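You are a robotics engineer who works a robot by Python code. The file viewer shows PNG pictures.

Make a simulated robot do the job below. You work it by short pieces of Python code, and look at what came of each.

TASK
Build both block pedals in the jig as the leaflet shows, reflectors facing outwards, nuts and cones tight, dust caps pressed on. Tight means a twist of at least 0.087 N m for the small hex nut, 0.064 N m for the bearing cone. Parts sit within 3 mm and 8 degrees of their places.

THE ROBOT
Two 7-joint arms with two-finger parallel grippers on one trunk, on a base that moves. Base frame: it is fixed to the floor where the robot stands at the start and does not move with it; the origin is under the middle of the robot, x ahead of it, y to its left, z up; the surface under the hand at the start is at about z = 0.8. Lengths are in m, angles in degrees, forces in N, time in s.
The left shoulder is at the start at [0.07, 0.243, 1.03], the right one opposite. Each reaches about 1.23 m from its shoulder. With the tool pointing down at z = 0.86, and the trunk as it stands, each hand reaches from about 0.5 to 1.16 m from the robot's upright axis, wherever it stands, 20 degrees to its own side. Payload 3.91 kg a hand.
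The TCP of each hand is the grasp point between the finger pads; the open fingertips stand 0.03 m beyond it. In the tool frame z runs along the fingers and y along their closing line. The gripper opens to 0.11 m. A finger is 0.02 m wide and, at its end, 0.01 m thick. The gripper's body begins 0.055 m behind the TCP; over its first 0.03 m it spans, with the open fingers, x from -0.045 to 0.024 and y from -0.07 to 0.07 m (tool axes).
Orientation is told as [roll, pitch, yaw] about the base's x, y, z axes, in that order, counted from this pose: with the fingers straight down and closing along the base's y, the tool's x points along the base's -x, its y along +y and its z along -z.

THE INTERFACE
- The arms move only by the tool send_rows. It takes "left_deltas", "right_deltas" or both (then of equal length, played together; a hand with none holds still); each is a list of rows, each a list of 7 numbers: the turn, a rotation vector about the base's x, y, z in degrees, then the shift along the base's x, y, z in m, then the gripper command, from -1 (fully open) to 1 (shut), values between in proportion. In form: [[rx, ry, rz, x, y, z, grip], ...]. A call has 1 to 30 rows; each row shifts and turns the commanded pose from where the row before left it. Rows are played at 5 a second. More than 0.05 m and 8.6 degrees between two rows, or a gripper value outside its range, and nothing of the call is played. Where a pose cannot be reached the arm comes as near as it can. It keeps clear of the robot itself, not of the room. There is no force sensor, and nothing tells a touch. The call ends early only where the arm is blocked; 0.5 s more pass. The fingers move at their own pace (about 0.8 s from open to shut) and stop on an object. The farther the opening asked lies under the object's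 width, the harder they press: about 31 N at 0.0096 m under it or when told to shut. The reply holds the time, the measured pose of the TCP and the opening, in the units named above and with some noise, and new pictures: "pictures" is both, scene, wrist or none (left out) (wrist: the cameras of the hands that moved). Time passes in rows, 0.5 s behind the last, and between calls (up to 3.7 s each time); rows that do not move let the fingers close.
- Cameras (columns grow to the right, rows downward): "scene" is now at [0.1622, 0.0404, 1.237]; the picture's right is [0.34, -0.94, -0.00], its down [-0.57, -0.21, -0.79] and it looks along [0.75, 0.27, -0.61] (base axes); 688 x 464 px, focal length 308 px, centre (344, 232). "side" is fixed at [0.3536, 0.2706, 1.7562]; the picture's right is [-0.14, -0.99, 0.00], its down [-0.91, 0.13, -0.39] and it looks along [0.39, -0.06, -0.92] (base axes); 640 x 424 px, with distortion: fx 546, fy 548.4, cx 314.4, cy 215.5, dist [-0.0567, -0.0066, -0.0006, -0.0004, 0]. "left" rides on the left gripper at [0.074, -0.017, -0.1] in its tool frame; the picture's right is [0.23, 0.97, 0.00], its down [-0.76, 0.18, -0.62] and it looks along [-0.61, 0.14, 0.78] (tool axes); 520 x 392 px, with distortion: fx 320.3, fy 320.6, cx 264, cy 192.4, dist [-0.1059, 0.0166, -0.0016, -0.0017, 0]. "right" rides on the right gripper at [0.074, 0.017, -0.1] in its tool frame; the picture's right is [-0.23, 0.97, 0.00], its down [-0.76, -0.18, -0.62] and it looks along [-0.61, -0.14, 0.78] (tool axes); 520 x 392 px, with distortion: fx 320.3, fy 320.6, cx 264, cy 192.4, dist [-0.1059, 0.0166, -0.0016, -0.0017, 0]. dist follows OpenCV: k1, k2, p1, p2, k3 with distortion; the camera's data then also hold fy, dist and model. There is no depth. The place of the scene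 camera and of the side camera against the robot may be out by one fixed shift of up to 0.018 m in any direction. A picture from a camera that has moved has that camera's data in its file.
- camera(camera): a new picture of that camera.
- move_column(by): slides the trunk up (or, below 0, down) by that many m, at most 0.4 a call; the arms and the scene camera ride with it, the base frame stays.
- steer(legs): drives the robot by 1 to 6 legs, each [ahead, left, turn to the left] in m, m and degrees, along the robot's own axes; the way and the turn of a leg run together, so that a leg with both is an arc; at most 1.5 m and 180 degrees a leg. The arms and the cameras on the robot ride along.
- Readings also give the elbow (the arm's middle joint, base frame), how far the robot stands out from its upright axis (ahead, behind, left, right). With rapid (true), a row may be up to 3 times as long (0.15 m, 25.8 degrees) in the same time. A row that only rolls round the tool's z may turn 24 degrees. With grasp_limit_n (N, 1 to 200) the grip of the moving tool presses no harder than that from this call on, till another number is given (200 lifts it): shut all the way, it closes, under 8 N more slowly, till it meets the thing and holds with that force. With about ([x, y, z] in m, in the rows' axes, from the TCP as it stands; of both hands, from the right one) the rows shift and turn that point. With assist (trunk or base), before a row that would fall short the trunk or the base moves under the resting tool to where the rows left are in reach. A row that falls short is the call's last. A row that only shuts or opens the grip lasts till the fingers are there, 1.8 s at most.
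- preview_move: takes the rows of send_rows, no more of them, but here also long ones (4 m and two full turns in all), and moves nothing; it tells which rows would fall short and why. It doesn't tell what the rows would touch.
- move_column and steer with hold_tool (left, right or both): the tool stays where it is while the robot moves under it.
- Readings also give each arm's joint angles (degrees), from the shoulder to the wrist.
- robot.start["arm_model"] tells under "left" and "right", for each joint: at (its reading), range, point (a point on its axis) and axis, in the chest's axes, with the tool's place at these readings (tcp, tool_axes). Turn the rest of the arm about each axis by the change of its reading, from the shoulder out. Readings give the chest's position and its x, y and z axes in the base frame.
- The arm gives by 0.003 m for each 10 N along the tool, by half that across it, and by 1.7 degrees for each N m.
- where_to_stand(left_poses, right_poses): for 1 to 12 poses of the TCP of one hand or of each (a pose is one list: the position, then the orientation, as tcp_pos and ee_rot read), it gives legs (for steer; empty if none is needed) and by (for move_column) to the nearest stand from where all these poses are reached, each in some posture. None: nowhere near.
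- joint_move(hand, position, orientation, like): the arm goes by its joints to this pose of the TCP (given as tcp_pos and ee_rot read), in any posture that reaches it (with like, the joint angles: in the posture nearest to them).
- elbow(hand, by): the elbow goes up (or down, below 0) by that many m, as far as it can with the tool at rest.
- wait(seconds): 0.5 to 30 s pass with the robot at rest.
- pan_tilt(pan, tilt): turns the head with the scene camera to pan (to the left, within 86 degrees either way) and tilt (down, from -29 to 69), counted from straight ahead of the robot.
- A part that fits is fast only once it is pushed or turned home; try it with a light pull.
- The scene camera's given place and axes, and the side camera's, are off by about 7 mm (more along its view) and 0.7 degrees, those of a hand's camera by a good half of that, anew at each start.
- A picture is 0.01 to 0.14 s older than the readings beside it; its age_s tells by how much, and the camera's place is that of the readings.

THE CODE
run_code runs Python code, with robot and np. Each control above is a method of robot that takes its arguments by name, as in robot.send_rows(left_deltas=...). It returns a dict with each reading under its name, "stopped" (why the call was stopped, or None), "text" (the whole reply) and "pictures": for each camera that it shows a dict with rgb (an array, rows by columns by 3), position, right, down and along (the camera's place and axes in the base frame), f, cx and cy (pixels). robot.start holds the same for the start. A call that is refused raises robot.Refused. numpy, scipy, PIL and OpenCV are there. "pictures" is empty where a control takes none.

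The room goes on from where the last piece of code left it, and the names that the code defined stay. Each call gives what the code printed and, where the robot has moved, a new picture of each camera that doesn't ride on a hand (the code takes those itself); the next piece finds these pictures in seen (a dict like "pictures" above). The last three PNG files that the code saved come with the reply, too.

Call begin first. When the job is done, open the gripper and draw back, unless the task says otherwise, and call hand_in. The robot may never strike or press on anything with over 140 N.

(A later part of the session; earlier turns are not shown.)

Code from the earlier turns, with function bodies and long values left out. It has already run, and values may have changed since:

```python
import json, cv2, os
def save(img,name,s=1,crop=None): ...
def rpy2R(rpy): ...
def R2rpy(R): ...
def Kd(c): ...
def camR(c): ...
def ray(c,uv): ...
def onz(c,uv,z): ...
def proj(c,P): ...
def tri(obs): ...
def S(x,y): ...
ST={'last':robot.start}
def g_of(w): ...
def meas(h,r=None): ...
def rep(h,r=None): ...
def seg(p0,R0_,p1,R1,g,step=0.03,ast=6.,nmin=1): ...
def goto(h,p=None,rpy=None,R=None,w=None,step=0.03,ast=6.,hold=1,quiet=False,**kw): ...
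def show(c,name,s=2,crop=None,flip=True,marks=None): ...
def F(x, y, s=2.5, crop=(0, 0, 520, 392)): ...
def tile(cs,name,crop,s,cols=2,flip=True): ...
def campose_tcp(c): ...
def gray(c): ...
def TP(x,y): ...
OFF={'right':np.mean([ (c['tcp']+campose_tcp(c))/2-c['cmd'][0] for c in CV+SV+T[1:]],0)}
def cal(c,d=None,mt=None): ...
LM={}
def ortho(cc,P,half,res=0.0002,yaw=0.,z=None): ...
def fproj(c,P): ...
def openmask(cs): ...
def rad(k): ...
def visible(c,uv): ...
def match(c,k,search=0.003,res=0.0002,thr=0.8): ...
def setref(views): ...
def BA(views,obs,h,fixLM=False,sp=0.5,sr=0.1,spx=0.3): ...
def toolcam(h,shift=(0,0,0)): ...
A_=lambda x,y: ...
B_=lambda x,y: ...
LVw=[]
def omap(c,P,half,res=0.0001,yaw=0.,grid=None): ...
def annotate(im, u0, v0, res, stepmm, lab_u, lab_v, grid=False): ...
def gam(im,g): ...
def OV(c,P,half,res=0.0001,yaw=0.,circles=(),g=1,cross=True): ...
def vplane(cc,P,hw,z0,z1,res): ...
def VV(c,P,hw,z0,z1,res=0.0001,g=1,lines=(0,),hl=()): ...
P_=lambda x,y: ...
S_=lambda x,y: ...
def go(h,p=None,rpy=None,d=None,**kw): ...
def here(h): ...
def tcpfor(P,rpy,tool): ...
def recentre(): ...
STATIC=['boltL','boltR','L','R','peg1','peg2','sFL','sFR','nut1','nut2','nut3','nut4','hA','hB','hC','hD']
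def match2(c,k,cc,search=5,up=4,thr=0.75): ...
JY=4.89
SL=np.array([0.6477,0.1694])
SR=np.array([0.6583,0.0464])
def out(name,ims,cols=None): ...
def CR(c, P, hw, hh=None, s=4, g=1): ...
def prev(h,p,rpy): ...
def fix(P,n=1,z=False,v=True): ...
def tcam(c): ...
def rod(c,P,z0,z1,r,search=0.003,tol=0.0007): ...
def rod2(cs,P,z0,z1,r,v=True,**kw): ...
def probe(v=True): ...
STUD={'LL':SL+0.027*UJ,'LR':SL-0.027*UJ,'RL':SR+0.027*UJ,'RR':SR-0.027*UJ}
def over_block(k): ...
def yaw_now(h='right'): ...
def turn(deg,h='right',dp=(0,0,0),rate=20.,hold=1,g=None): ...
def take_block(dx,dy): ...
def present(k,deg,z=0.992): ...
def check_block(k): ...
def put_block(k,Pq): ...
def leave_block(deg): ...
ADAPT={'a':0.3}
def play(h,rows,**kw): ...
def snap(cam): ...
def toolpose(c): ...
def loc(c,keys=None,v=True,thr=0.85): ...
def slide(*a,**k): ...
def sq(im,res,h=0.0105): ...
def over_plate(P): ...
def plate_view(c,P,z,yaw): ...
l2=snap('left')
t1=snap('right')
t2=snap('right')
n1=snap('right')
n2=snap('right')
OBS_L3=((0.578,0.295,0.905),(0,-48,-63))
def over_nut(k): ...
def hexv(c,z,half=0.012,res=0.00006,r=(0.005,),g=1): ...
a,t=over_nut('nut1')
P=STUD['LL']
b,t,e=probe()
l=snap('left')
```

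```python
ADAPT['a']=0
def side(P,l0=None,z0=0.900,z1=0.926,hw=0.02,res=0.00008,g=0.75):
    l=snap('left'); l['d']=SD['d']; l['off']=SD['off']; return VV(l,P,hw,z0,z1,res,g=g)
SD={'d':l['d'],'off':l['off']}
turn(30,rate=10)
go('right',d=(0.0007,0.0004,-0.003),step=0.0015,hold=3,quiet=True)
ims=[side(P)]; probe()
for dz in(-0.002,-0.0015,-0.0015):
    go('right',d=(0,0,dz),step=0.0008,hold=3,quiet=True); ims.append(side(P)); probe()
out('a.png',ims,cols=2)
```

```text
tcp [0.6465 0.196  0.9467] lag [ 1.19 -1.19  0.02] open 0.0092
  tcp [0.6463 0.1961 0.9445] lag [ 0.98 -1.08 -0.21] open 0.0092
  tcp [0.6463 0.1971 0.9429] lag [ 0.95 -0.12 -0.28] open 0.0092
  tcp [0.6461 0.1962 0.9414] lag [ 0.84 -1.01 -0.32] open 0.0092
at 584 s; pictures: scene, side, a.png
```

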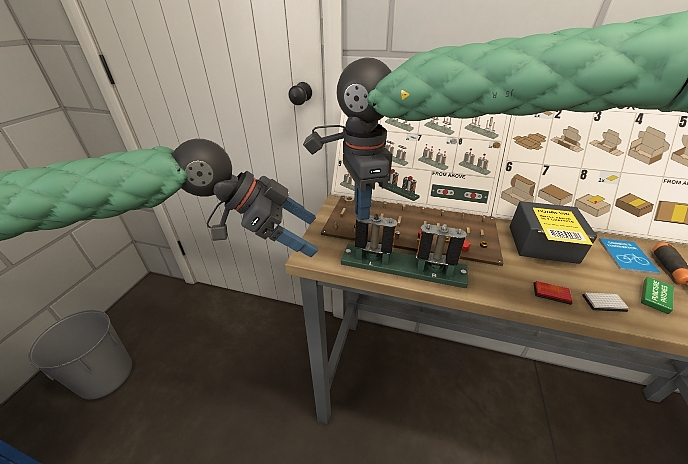

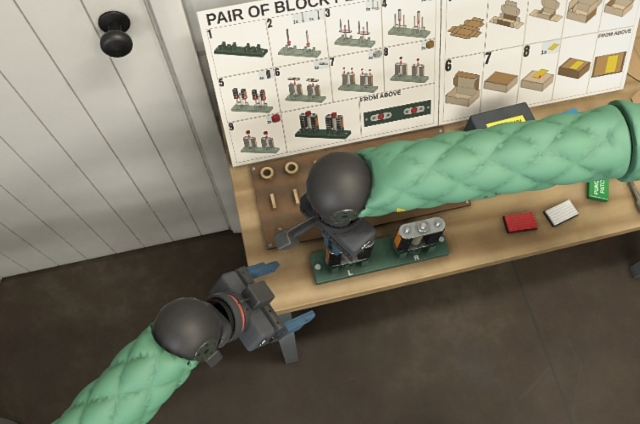

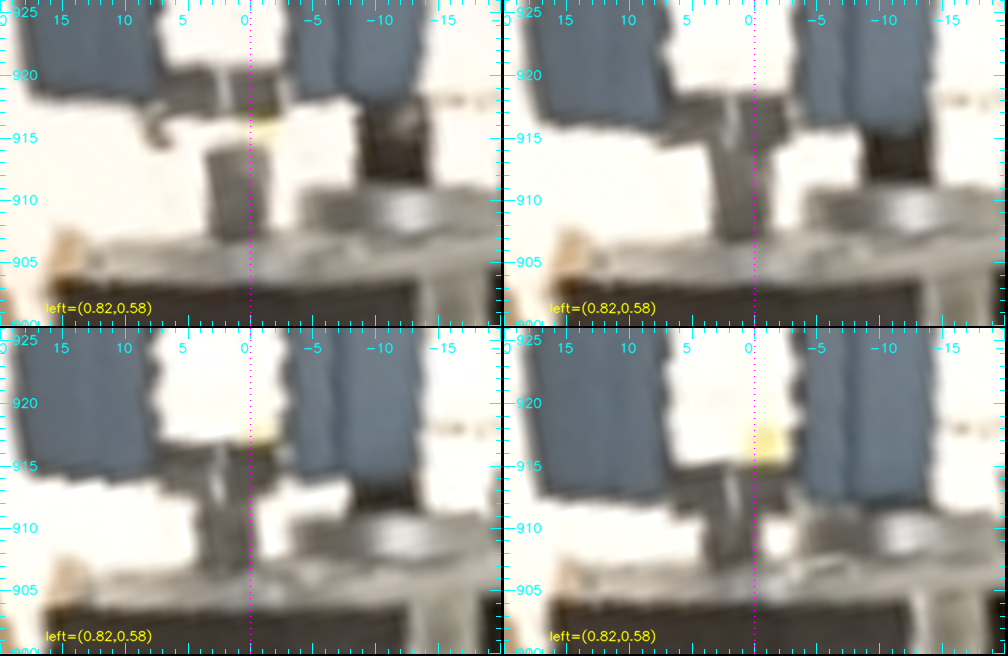

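```python
go('right',d=(-0.0008,-0.0002,0),hold=3,quiet=True)
ims=[side(P)]; probe()
for dz in(-0.001,-0.001,-0.001):
    go('right',d=(0,0,dz),step=0.0005,hold=3,quiet=True); ims.append(side(P)); probe()
out('a.png',ims,cols=2)
```

```text
tcp [0.6453 0.1964 0.9413] lag [ 0.76 -0.62 -0.42] open 0.0092
  tcp [0.6456 0.1963 0.9408] lag [ 1.12 -0.71  0.14] open 0.0092
  tcp [0.6457 0.1962 0.9407] lag [ 1.17 -0.84  1.02] open 0.0092
  tcp [0.6455 0.1965 0.9403] lag [ 1.   -0.51  1.67] open 0.0092
at 589 s; pictures: scene, side, a.png
```

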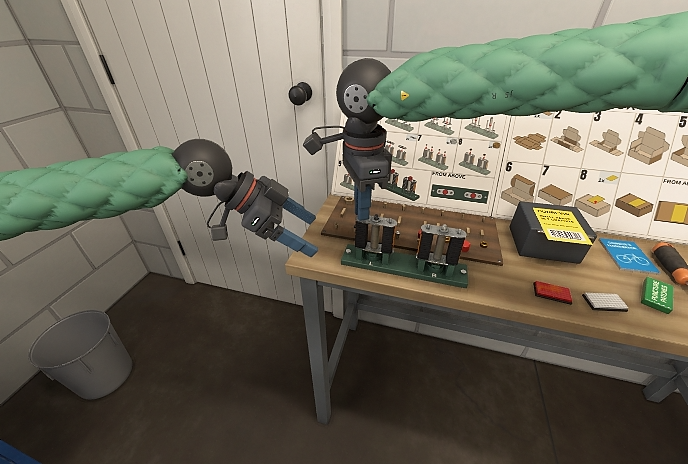

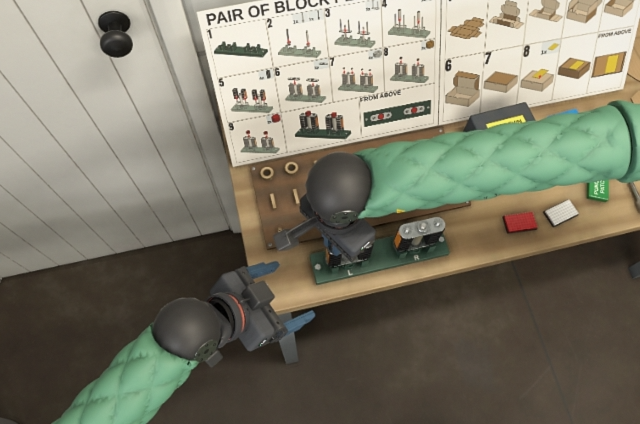

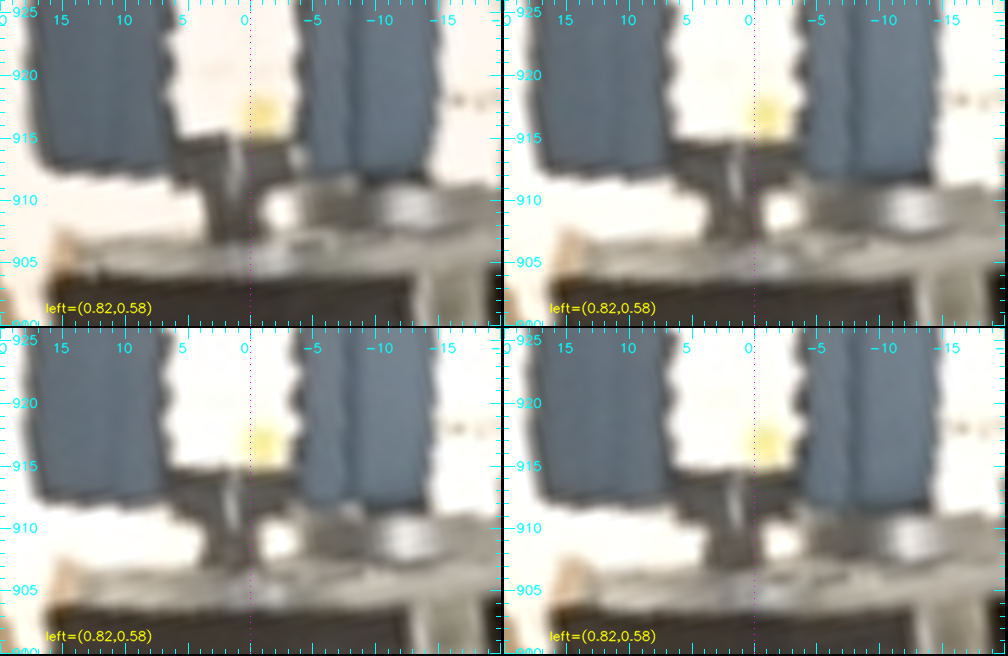

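```python
go('right',d=(-0.0002,0,0.0005),hold=1,quiet=True)
ims=[]
for i in range(3):
    turn(-60,rate=10,hold=2); rep('right'); probe(); ims.append(side(P))
out('a.png',ims,cols=3)
```

```text
t=591 right pos=[0.6444 0.1963 0.9408] rot=[0.2, -0.2, -114.9] open=0.0092 err(mm)=[-2.1 -2.   1.8] rerr=[-0.3 -0.1  0.2] j=[115.2, 8.7, -105.7, 100.7, -67.4, 74.9, 20.5] stop=None
  tcp [0.645  0.1961 0.9403] lag [ 0.72 -0.92  1.18] open 0.0092
t=592 right pos=[0.646  0.1977 0.9402] rot=[0.6, 0.0, -174.6] open=0.0092 err(mm)=[-0.5 -0.6  1.2] rerr=[-0.6 -0.1  0.5] j=[122.1, 6.1, -113.2, 100.5, -60.3, 68.3, 76.5] stop=None
  tcp [0.6455 0.1965 0.9404] lag [ 1.21 -0.55  1.22] open 0.0092
t=594 right pos=[0.6445 0.1967 0.9401] rot=[0.3, 0.0, 125.1] open=0.0092 err(mm)=[-2.  -1.6  1.1] rerr=[-0.2  0.2  0.2] j=[130.1, 2.2, -122.0, 100.6, -49.8, 60.1, 130.3] stop=None
  tcp [0.6455 0.1964 0.9391] lag [ 1.23 -0.65 -0.06] open 0.0092
at 594 s; pictures: scene, side, a.png
```

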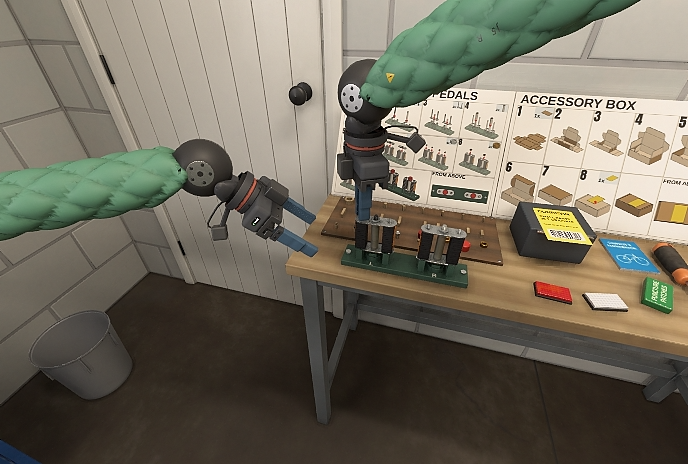

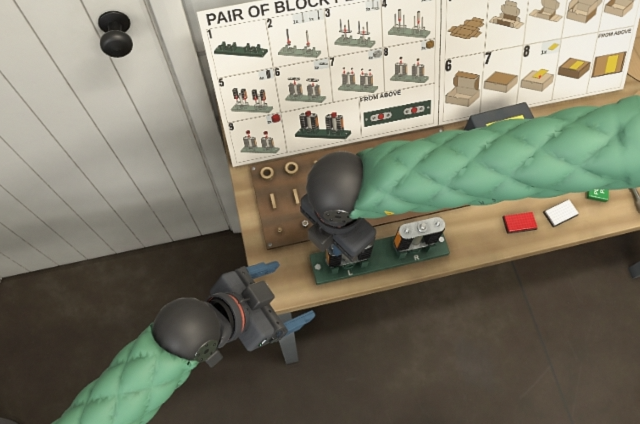

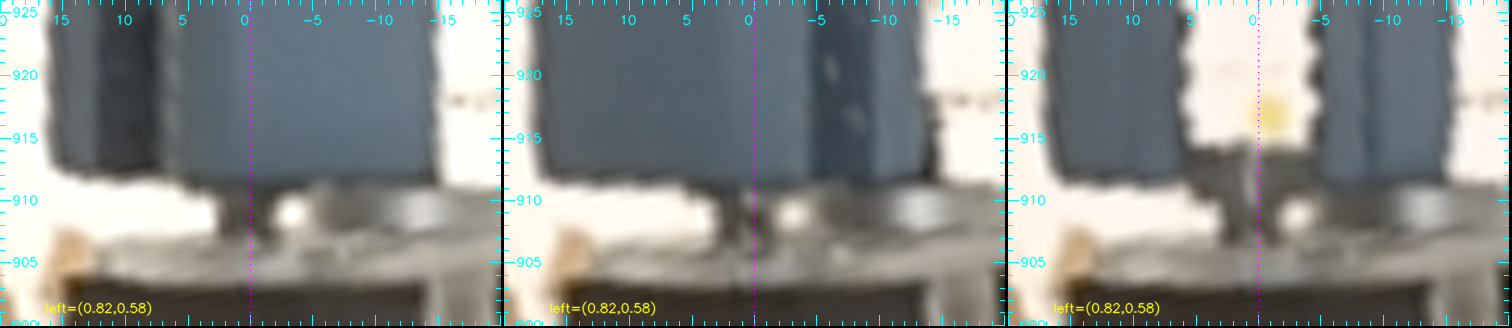

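```python
def regrip_from_top(P,deg,z,w=0.015,lift=0.004):
    go('right',d=(0,0,0.001),hold=0,quiet=True)
    go('right',w=w,hold=3,quiet=True)
    go('right',d=(0,0,lift),hold=0,quiet=True)
    turn(deg,rate=20,hold=2)
    fix((*P,z+0.003),z=True,v=False); go('right',d=(0,0,-0.003),hold=2,quiet=True); fix((*P,z),z=True,v=False)
def op(): return ST['last']['right_opening']
def strokes(n,P,pitch=0.0015,F=20,w=0.015,dlim=0.0004,sub=20):
    for k in range(n):
        go('right',w=0,hold=4,quiet=True,grasp_limit_n=F); o0=op(); os_=[]
        for j in range(60//sub):
            turn(-sub,rate=7,dp=(0,0,-pitch*sub/360),hold=1); os_.append(op())
            if op()-o0>=dlim:
                print('stroke',k,'jaws pried',o0,os_,'yaw',round(yaw_now(),1)); return True
        print('stroke',k,o0,os_)
        go('right',w=w,hold=3,quiet=True)
        turn(60,rate=20,dp=(0,0,pitch/6),hold=1)
    return False
PLL=np.array([0.6455,0.1964])
regrip_from_top(PLL,180,0.9385)
ims=[side(P)]; a,t,e=probe(); ims2=[hexv(a,0.914-t[2])]
done=strokes(4,PLL)
ims.append(side(P)); a,t,e=probe(); ims2.append(hexv(a,0.913-t[2]))
out('a.png',ims+ims2)
```

```text
tcp [0.6456 0.1969 0.9385] lag [ 1.   -0.6  -0.17] open 0.0153
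stroke 0 0.0092 [0.0092, 0.0092, 0.0092]
stroke 1 0.0094 [0.0094, 0.0094, 0.0094]
stroke 2 0.0095 [0.0095, 0.0095, 0.0095]
stroke 3 0.0092 [0.0092, 0.0092, 0.0092]
  tcp [0.6456 0.1972 0.9395] lag [ 1.04 -0.31  0.79] open 0.0155
at 631 s; pictures: scene, side, a.png
```

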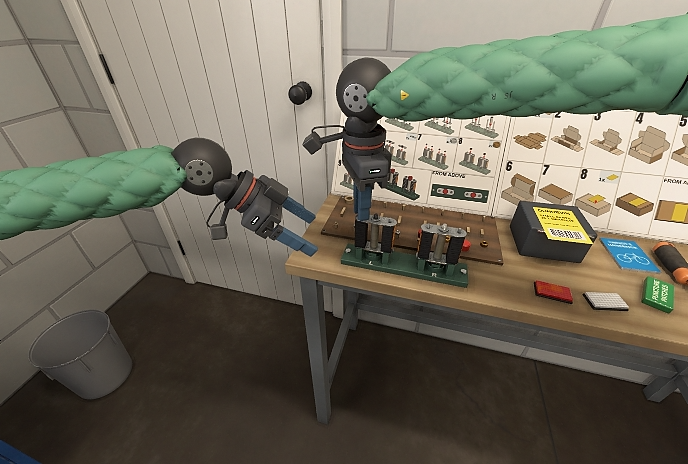

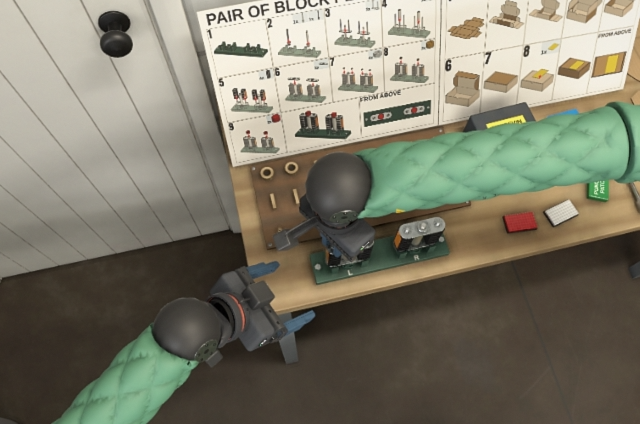

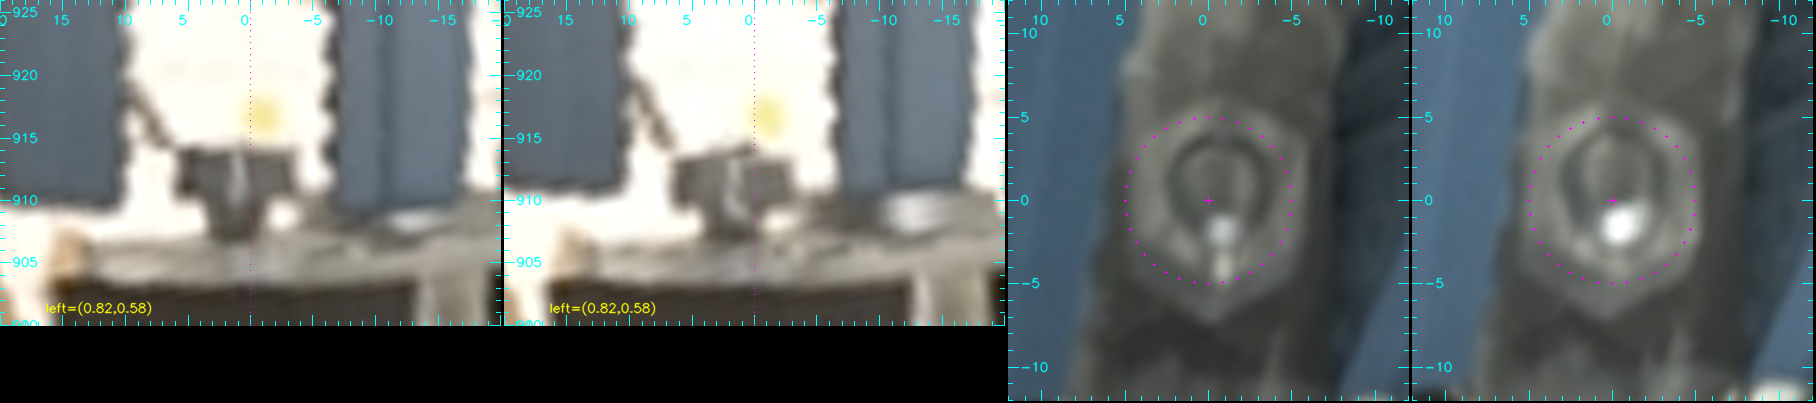

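```python
ims=[]; done=False
for rep_ in range(4):
    fix((*PLL,0.9382),z=True)
    done=strokes(4,PLL,pitch=0.001,sub=20)
    ims.append(side(P,hw=0.014,z0=0.901,z1=0.919))
    if done: break
a,t,e=probe()
out('a.png',ims+[hexv(a,0.9115-t[2],res=0.0001)])
```

```text
fix [-0.13 -0.81 -1.27]
stroke 0 0.0094 [0.0094, 0.0094, 0.0094]
stroke 1 0.0089 [0.0089, 0.0089, 0.0089]
stroke 2 0.0094 [0.0094, 0.0094, 0.0094]
stroke 3 0.0093 [0.0093, 0.0093, 0.0093]
fix [-0.08  0.09 -0.78]
stroke 0 0.0094 [0.0094, 0.0094, 0.0094]
stroke 1 0.0094 [0.0094, 0.0094, 0.0094]
stroke 2 0.0095 [0.0095, 0.0095, 0.0095]
stroke 3 0.0093 [0.0093, 0.0093, 0.0093]
fix [ 0.64  0.46 -1.34]
stroke 0 0.0093 [0.0093, 0.0093, 0.0093]
stroke 1 0.0092 [0.0092, 0.0092, 0.0092]
stroke 2 0.0094 [0.0094, 0.0094, 0.0094]
stroke 3 0.0093 [0.0093, 0.0093, 0.0093]
fix [ 0.12  0.21 -1.71]
stroke 0 0.0089 [0.0089, 0.0089, 0.0089]
stroke 1 0.0092 [0.0092, 0.0092, 0.0092]
stroke 2 0.0092 [0.0092, 0.0092, 0.0092]
stroke 3 0.0091 [0.0091, 0.0091, 0.0091]
  tcp [0.6458 0.1969 0.9393] lag [ 0.63 -0.54  5.7 ] open 0.0153
at 746 s; pictures: scene, side, a.png
```

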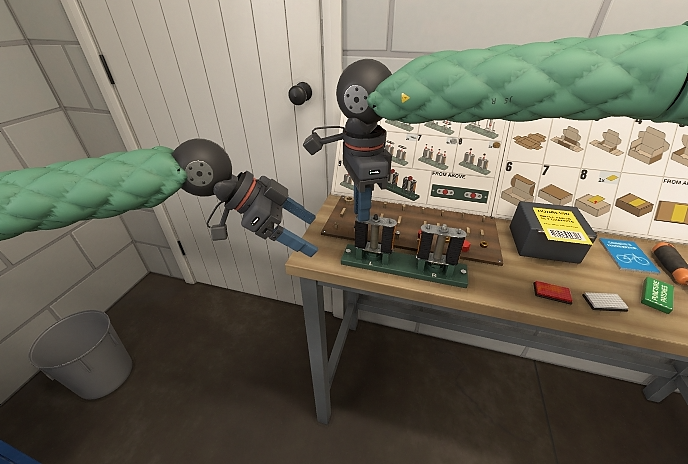

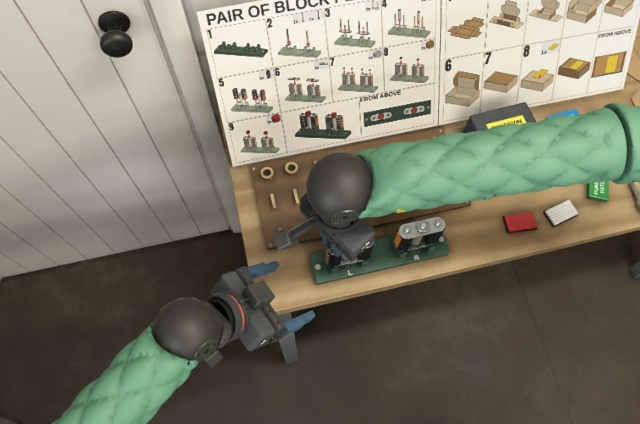

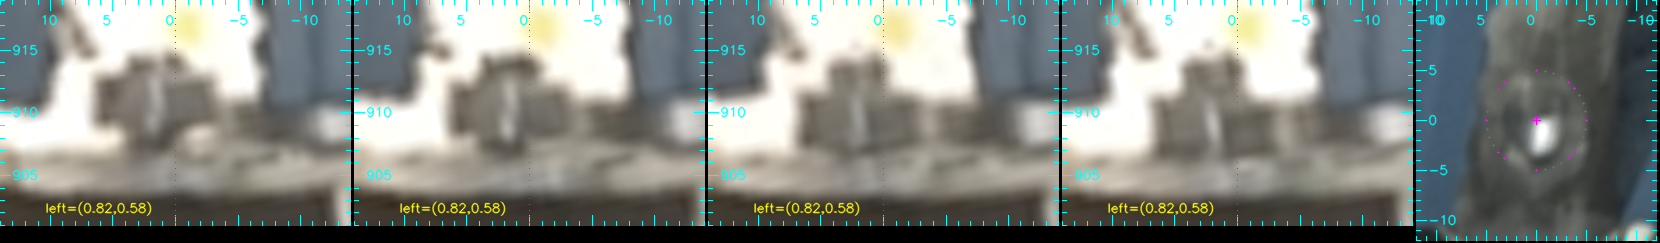

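```python
def resync(n=2):
    # take over the located pose as the offset estimate
    c=snap('right')
    if loc(c,v=False) is not None: OFF['right']=OFF['right']+c['d'][:3]*1e-3
def at(P,z,n=2,v=False):
    for _ in range(n):
        resync(); e=np.array([P[0],P[1],z])-here('right')
        if v: print('at',np.round(e*1000,2))
        if np.abs(e).max()<0.0003: break
        go('right',d=e,step=0.002,hold=2,quiet=True)
at(PLL,0.9373,3,True)
ims=[side(P,hw=0.02,z0=0.901,z1=0.919)]
go('right',w=0,hold=4,quiet=True,grasp_limit_n=20); print(op())
hs=[hexv(snap('right'),-0.0263,res=0.0001,g=0.7)]
for j in range(4):
    turn(-15,rate=5,hold=2); print(op(),ST['last']['right_ee_rot']); hs.append(hexv(snap('right'),-0.0263,res=0.0001,g=0.7))
    if j==0: ims.append(side(P,hw=0.02,z0=0.901,z1=0.919))
out('a.png',hs); out('b.png',ims)
```

```text
at [-0.26 -0.53 -1.97]
at [ 0.02  0.51 -0.79]
at [-0.2  -0.15  0.7 ]
0.0094
0.0094 [0.0, -0.2, -70.4]
0.0094 [0.4, -0.1, -85.4]
0.0094 [0.0, -0.4, -100.4]
0.0094 [0.0, -0.3, -115.3]
at 755 s; pictures: scene, side, a.png, b.png
```

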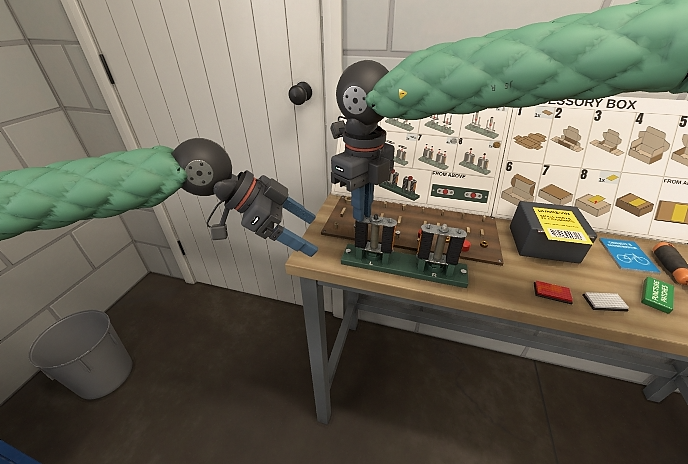

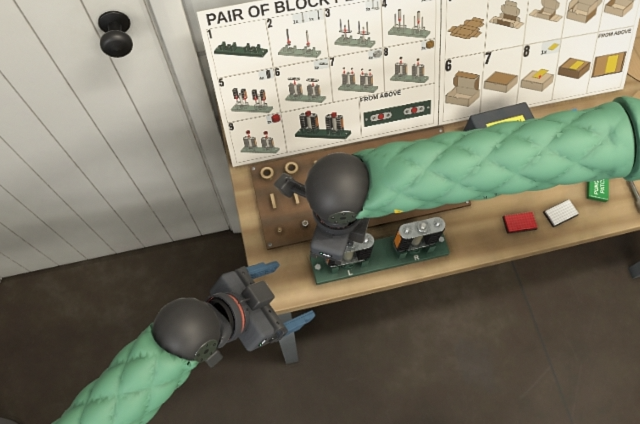

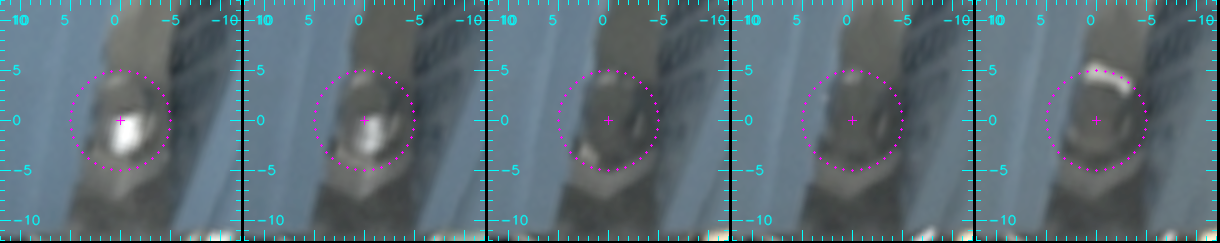

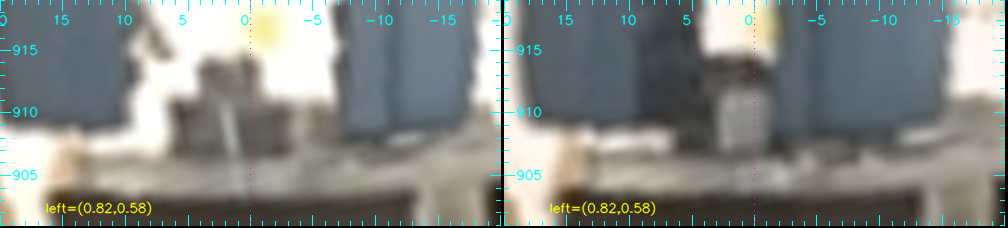

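```python
def strokes2(n,P,z,F=20,w=0.015,dlim=0.0003,sub=15,zo=-0.0263,pitch=0.001,pics=True):
    hs=[]
    for k in range(n):
        at(P,z,2)
        go('right',w=0,hold=4,quiet=True,grasp_limit_n=F); o0=op(); os_=[]
        for j in range(60//sub):
            turn(-sub,rate=5,dp=(0,0,-pitch*sub/360),hold=1); os_.append(op())
            stop=op()-o0>=dlim
            if pics and (j%2==1 or stop): hs.append(hexv(snap('right'),zo,0.009,res=0.0001,g=0.7))
            if stop:
                print('stroke',k,'jaws pried',o0,os_,'yaw',round(yaw_now(),1),ST['last']['right_ee_rot']); return True,hs
        if len(set(os_+[o0]))>1: print('stroke',k,o0,os_)
        go('right',w=w,hold=3,quiet=True)
        turn(60,rate=20,hold=1)
    print(n,'strokes free'); return False,hs
go('right',w=0.015,hold=3,quiet=True); turn(60,rate=20)
done,hs=strokes2(5,PLL,0.9370)
out('a.png',hs); out('b.png',[side(P,hw=0.02,z0=0.901,z1=0.919)])
```

```text
stroke 0 0.0095 [0.0095, 0.0095, 0.0095, 0.0096]
stroke 1 jaws pried 0.0094 [0.0094, 0.0101] yaw -85.1 [0.3, -0.2, -85.1]
at 770 s; pictures: scene, side, a.png, b.png
```

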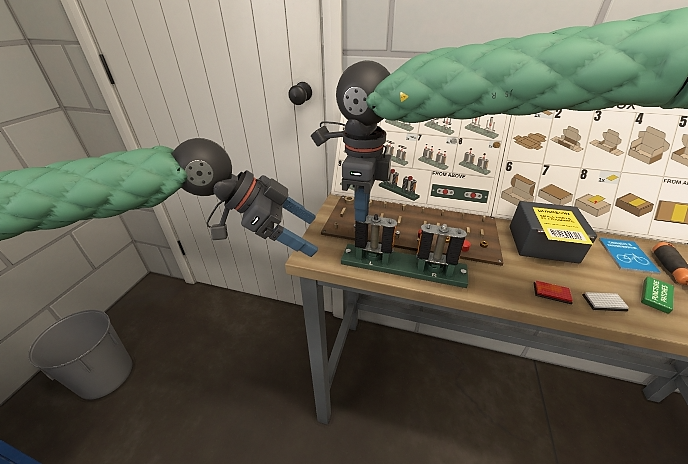

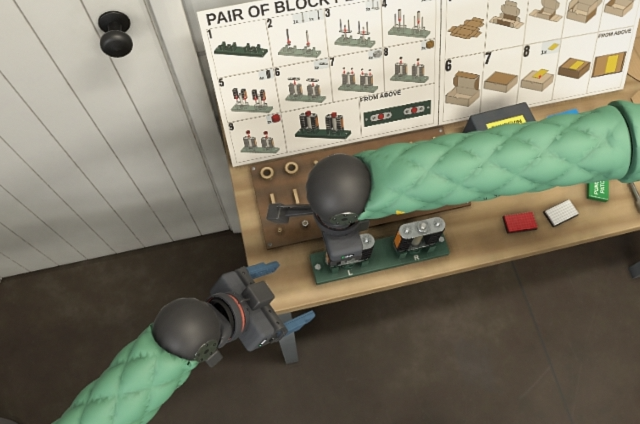

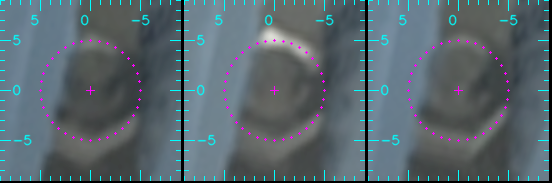

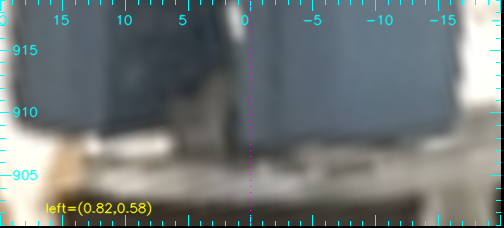

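```python
def confirm(P,z,back,F=28,w=0.015,zo=-0.0263,maxdeg=24):
    go('right',w=w,hold=3,quiet=True); turn(back,rate=10); at(P,z,2)
    hs=[hexv(snap('right'),zo,0.009,res=0.0001,g=0.7)]
    go('right',w=0,hold=4,quiet=True,grasp_limit_n=F); o0=op(); log=[(0,o0,round(ST['last']['right_ee_rot'][2]-yaw_now(),2))]; n=0
    while n<maxdeg:
        turn(-4,rate=2,hold=1); n+=4; log.append((n,op(),round(ST['last']['right_ee_rot'][2]-yaw_now(),2)))
        if op()-o0>=0.0005: break
    print([(a,b,float(c)) for a,b,c in log])
    go('right',w=w,hold=3,quiet=True); turn(n,rate=10,hold=2)
    hs.append(hexv(snap('right'),zo,0.009,res=0.0001,g=0.7)); return hs
hs=confirm(PLL,0.9370,16)
go('right',d=(0,0,0.025),step=0.008,quiet=True)
out('a.png',hs+[side(SL,hw=0.035,z0=0.897,z1=0.922,res=0.0001)])
```

```text
[(0, 0.0093, -0.09), (4, 0.0092, -0.19), (8, 0.0093, 0.11), (12, 0.0093, 0.21), (16, 0.0093, 0.01), (20, 0.0093, 0.01), (24, 0.0093, -0.09)]
at 783 s; pictures: scene, side, a.png
```

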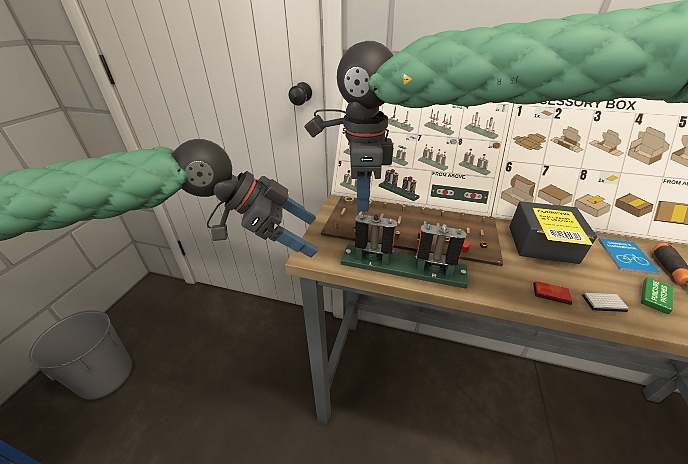

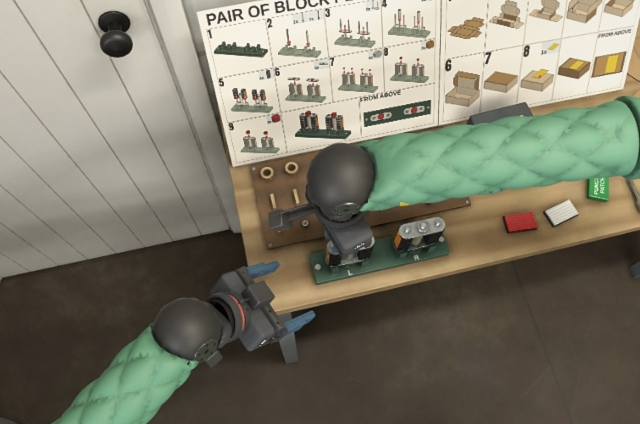

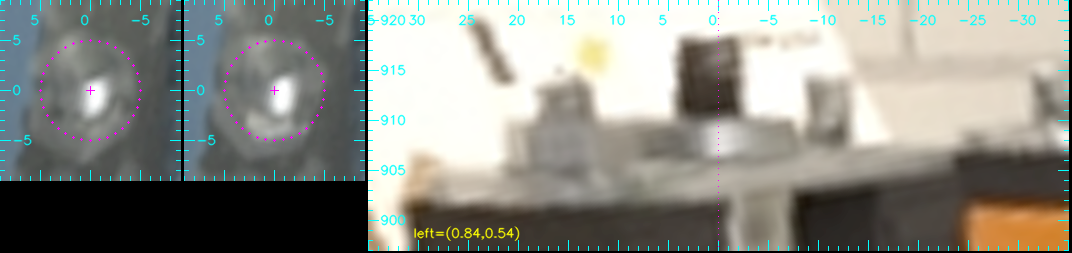

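```python
print(yaw_now())
turn(-24,rate=12)
go('right',d=(0,0,-0.022),step=0.008,hold=2,quiet=True)
hs=confirm(PLL,0.9368,0.01,F=20,maxdeg=20)
out('a.png',[cv2.resize(h,None,fx=2,fy=2,interpolation=cv2.INTER_CUBIC) for h in hs]+[side(P,hw=0.02,z0=0.901,z1=0.919)])
```

```text
-69.11000000000043
[(0, 0.0093, -0.2), (4, 0.0097, 0.1), (8, 0.0093, 0.3), (12, 0.0102, -0.1)]
at 794 s; pictures: scene, side, a.png
```

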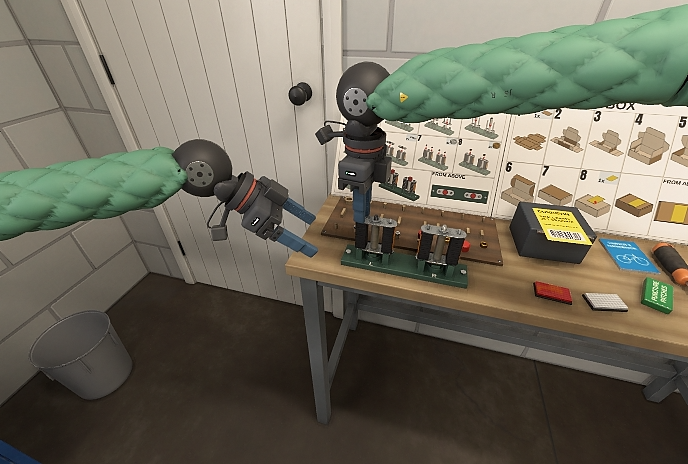

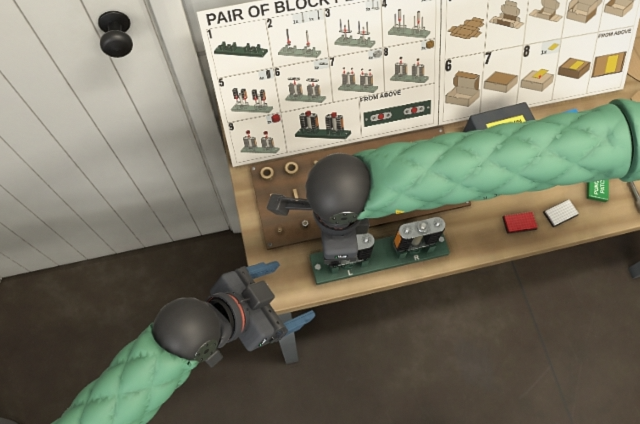

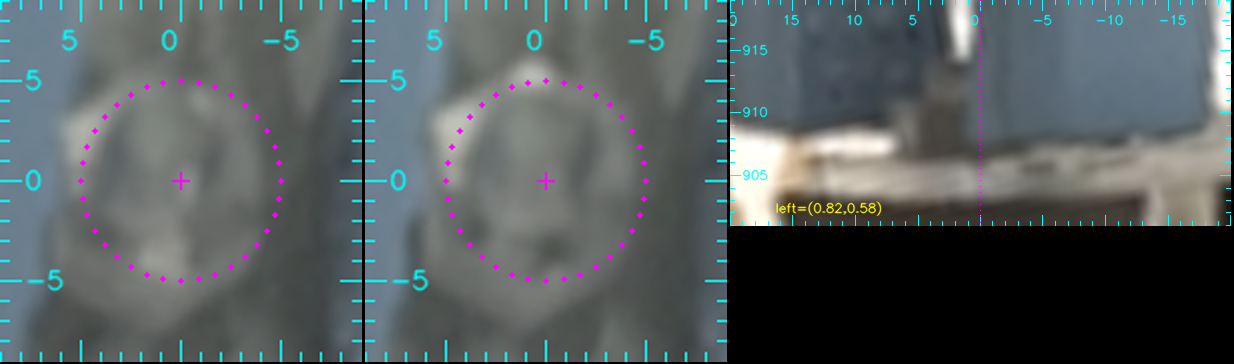

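```python
def leave(deg_to=JY):
    go('right',d=(0,0,0.03),step=0.008,quiet=True)
def get_nut(k):
    P=LM[k][:2]; ADAPT['a']=0.3
    go('right',(P[0],P[1],0.965),(0,0,JY),w=0.024,ast=8,quiet=True)
    go('right',(P[0],P[1],0.868),step=0.015,hold=2,quiet=True); ADAPT['a']=0
    at(P,0.868,1); go('right',d=(0,0,-0.017),step=0.005,hold=2,quiet=True)
    at(P,0.8495,4); a,t,e=probe()
    assert np.abs(t[:2]-P).max()<0.0012 and abs(t[2]-0.8495)<0.001
    go('right',w=0.015,hold=2,quiet=True)
    go('right',w=0.0,hold=5,quiet=True,grasp_limit_n=25); print('grip',op())
    STATIC.remove(k); assert 0.0085<op()<0.0105
    go('right',d=(0,0,0.01),step=0.003,quiet=True)
    go('right',d=(0,0,0.10),step=0.02,quiet=True)
    return hexv(a,0.8237-t[2],res=0.0001)
def show_nut(P):
    go('right',(P[0],P[1],0.96),step=0.025,hold=1,quiet=True)
    turn(-60,rate=15); resync()
    go('right',(P[0],P[1],0.9475),step=0.004,hold=2,quiet=True); at(P,0.9470,3)
    b,t,e=probe(); return [hexv(b,-0.026,res=0.0001,g=0.7),side(P,hw=0.02,z0=0.902,z1=0.926)]
leave()
h=get_nut('nut2'); P=STUD['LR']
out('a.png',[h]+show_nut(P+[0.0001,0.0002]))
```

```text
  tcp [0.7277 0.2334 0.8497] lag [ 0.56 -0.46  0.23] open 0.0244
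grip 0.0092
  tcp [0.6497 0.1427 0.9466] lag [-0.49 -0.05 -0.35] open 0.0092
at 817 s; pictures: scene, side, a.png
```

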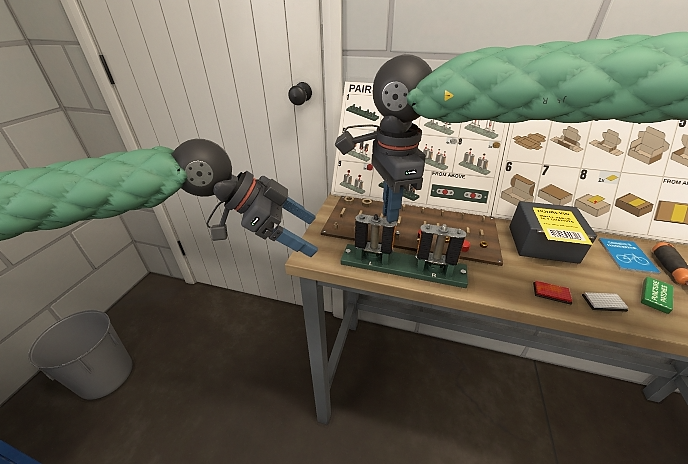

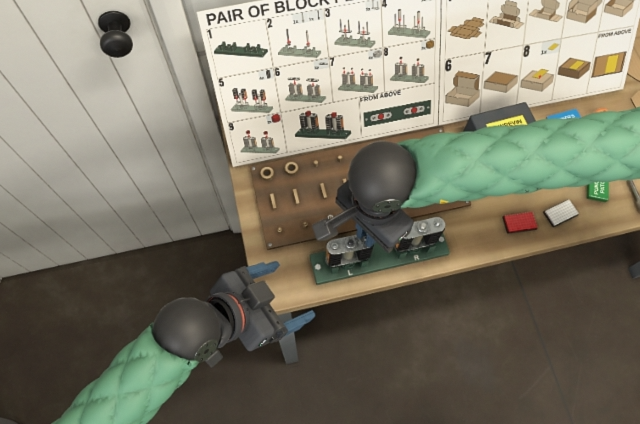

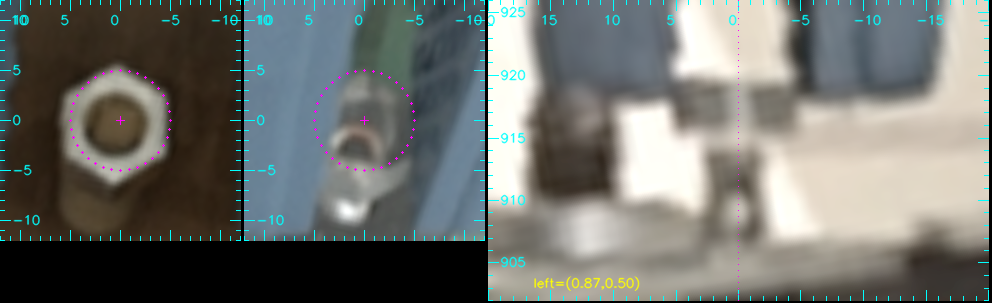

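```python
def start_nut(P,zc,d=(0,0),zv=(0.902,0.922)):
    go('right',d=(d[0],d[1],0),hold=2,quiet=True)
    go('right',d=(0,0,zc+0.002-here('right')[2]),step=0.001,hold=2,quiet=True); probe()
    ims=[side(P,hw=0.016,z0=zv[0],z1=zv[1])]
    go('right',d=(0,0,-0.0035),step=0.0007,hold=3,quiet=True); c,t,e=probe()
    ims.append(side(P,hw=0.016,z0=zv[0],z1=zv[1]))
    return ims,t
ims,t=start_nut(P,0.9418,(0.0004,-0.0005))
if t[2]<0.9430:
    turn(-180,rate=10,dp=(0,0,-0.0003),hold=2); probe(); ims.append(side(P,hw=0.016,z0=0.902,z1=0.922))
out('a.png',ims)
```

```text
tcp [0.6501 0.142  0.9434] lag [-0.47 -0.19 -0.36] open 0.0092
  tcp [0.6506 0.1418 0.9408] lag [ 0.02 -0.38  0.51] open 0.0092
  tcp [0.6509 0.1426 0.9402] lag [0.31 0.35 0.19] open 0.0092
at 824 s; pictures: scene, side, a.png
```

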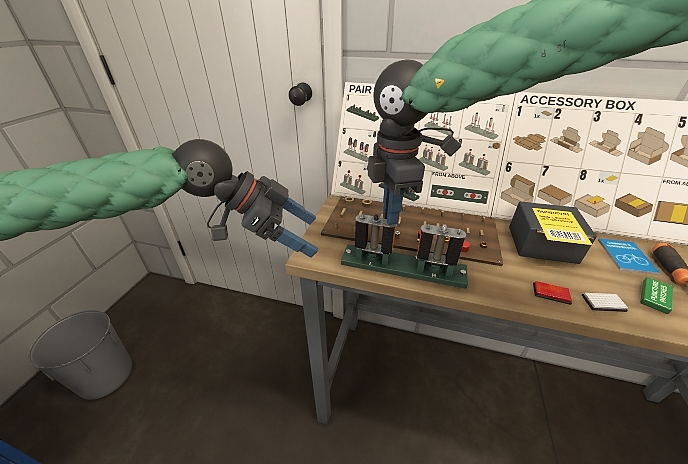

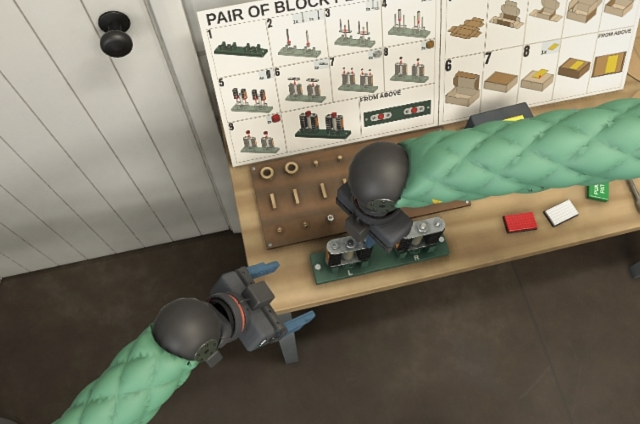

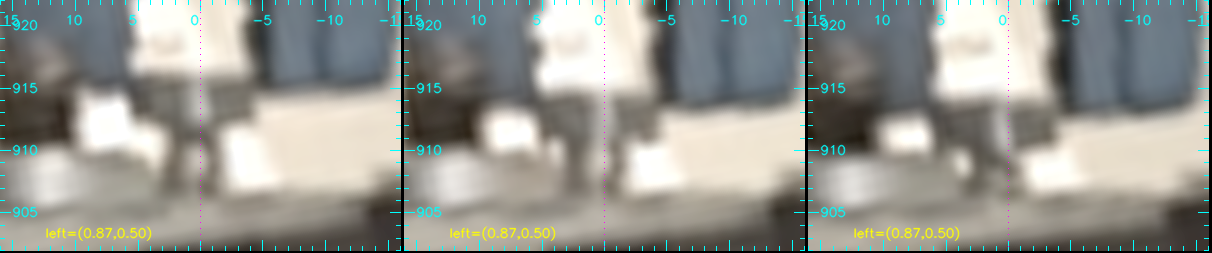

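```python
def back_from_top(P,z,w=0.015,deg=180):
    go('right',d=(0,0,0.0007),hold=0,quiet=True)
    go('right',w=w,hold=3,quiet=True)
    go('right',d=(0,0,0.005),hold=0,quiet=True)
    turn(deg,rate=20,hold=2); at(P,z+0.004,1); at(P,z,2)
PLR=np.array([0.6503,0.1425])
back_from_top(PLR,0.9378)
ims=[side(P,hw=0.014,z0=0.901,z1=0.919)]
done,hs=strokes2(8,PLR,0.9378,pics=False); ims.append(side(P,hw=0.014,z0=0.901,z1=0.919))
if not done:
    done,hs=strokes2(8,PLR,0.9372,pics=False); ims.append(side(P,hw=0.014,z0=0.901,z1=0.919))
if not done:
    done,hs=strokes2(10,PLR,0.9370); ims.append(side(P,hw=0.014,z0=0.901,z1=0.919))
out('a.png',ims+hs[-2:])
```

```text
8 strokes free
stroke 5 0.0093 [0.0093, 0.0093, 0.0094, 0.0094]
8 strokes free
stroke 0 0.0096 [0.0097, 0.0097, 0.0096, 0.0096]
stroke 3 0.0092 [0.0092, 0.0092, 0.0093, 0.0092]
stroke 5 0.0094 [0.0095, 0.0095, 0.0095, 0.0095]
stroke 6 jaws pried 0.0095 [0.0095, 0.0099] yaw -85.1 [-0.1, -0.3, -85.3]
at 1040 s; pictures: scene, side, a.png
```

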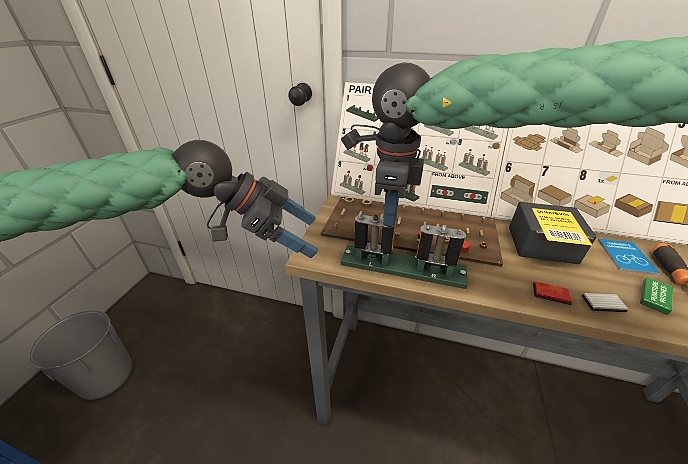

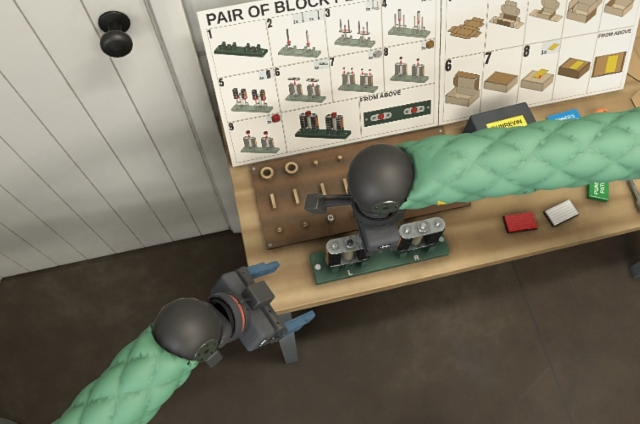

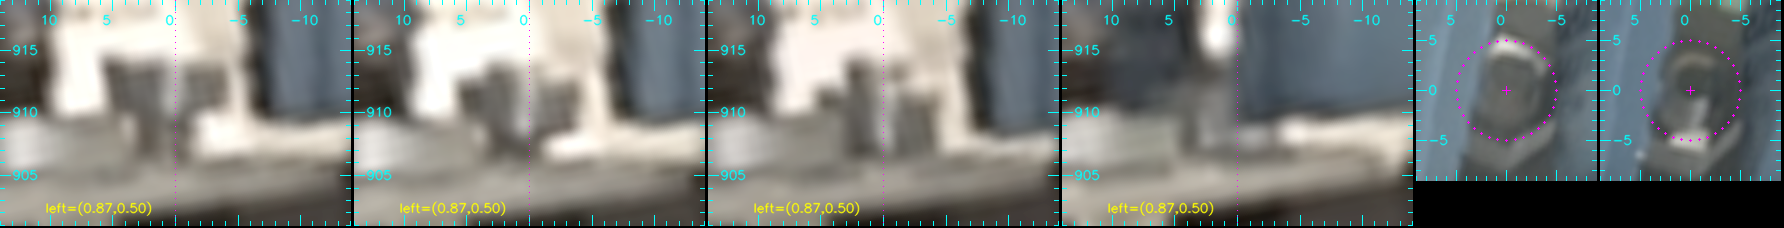

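```python
def finish_nut(P,back):
    h1=confirm(P,0.9365,back,F=28,maxdeg=20)
    turn(-20,rate=10)
    h2=confirm(P,0.9365,0.01,F=20,maxdeg=16)
    return h2
hs=finish_nut(PLR,10)
ims=[side(P,hw=0.02,z0=0.901,z1=0.919)]
leave(); ims.append(side(SL,hw=0.035,z0=0.897,z1=0.922,res=0.0001))
out('a.png',hs+ims)
```

```text
[(0, 0.0093, 0.01), (4, 0.0093, 0.11), (8, 0.0093, 0.01), (12, 0.0093, 0.11), (16, 0.0093, 0.01), (20, 0.0093, 0.01)]
[(0, 0.0093, -0.1), (4, 0.0094, -0.0), (8, 0.0095, 0.1), (12, 0.0099, -0.1)]
at 1062 s; pictures: scene, side, a.png
```

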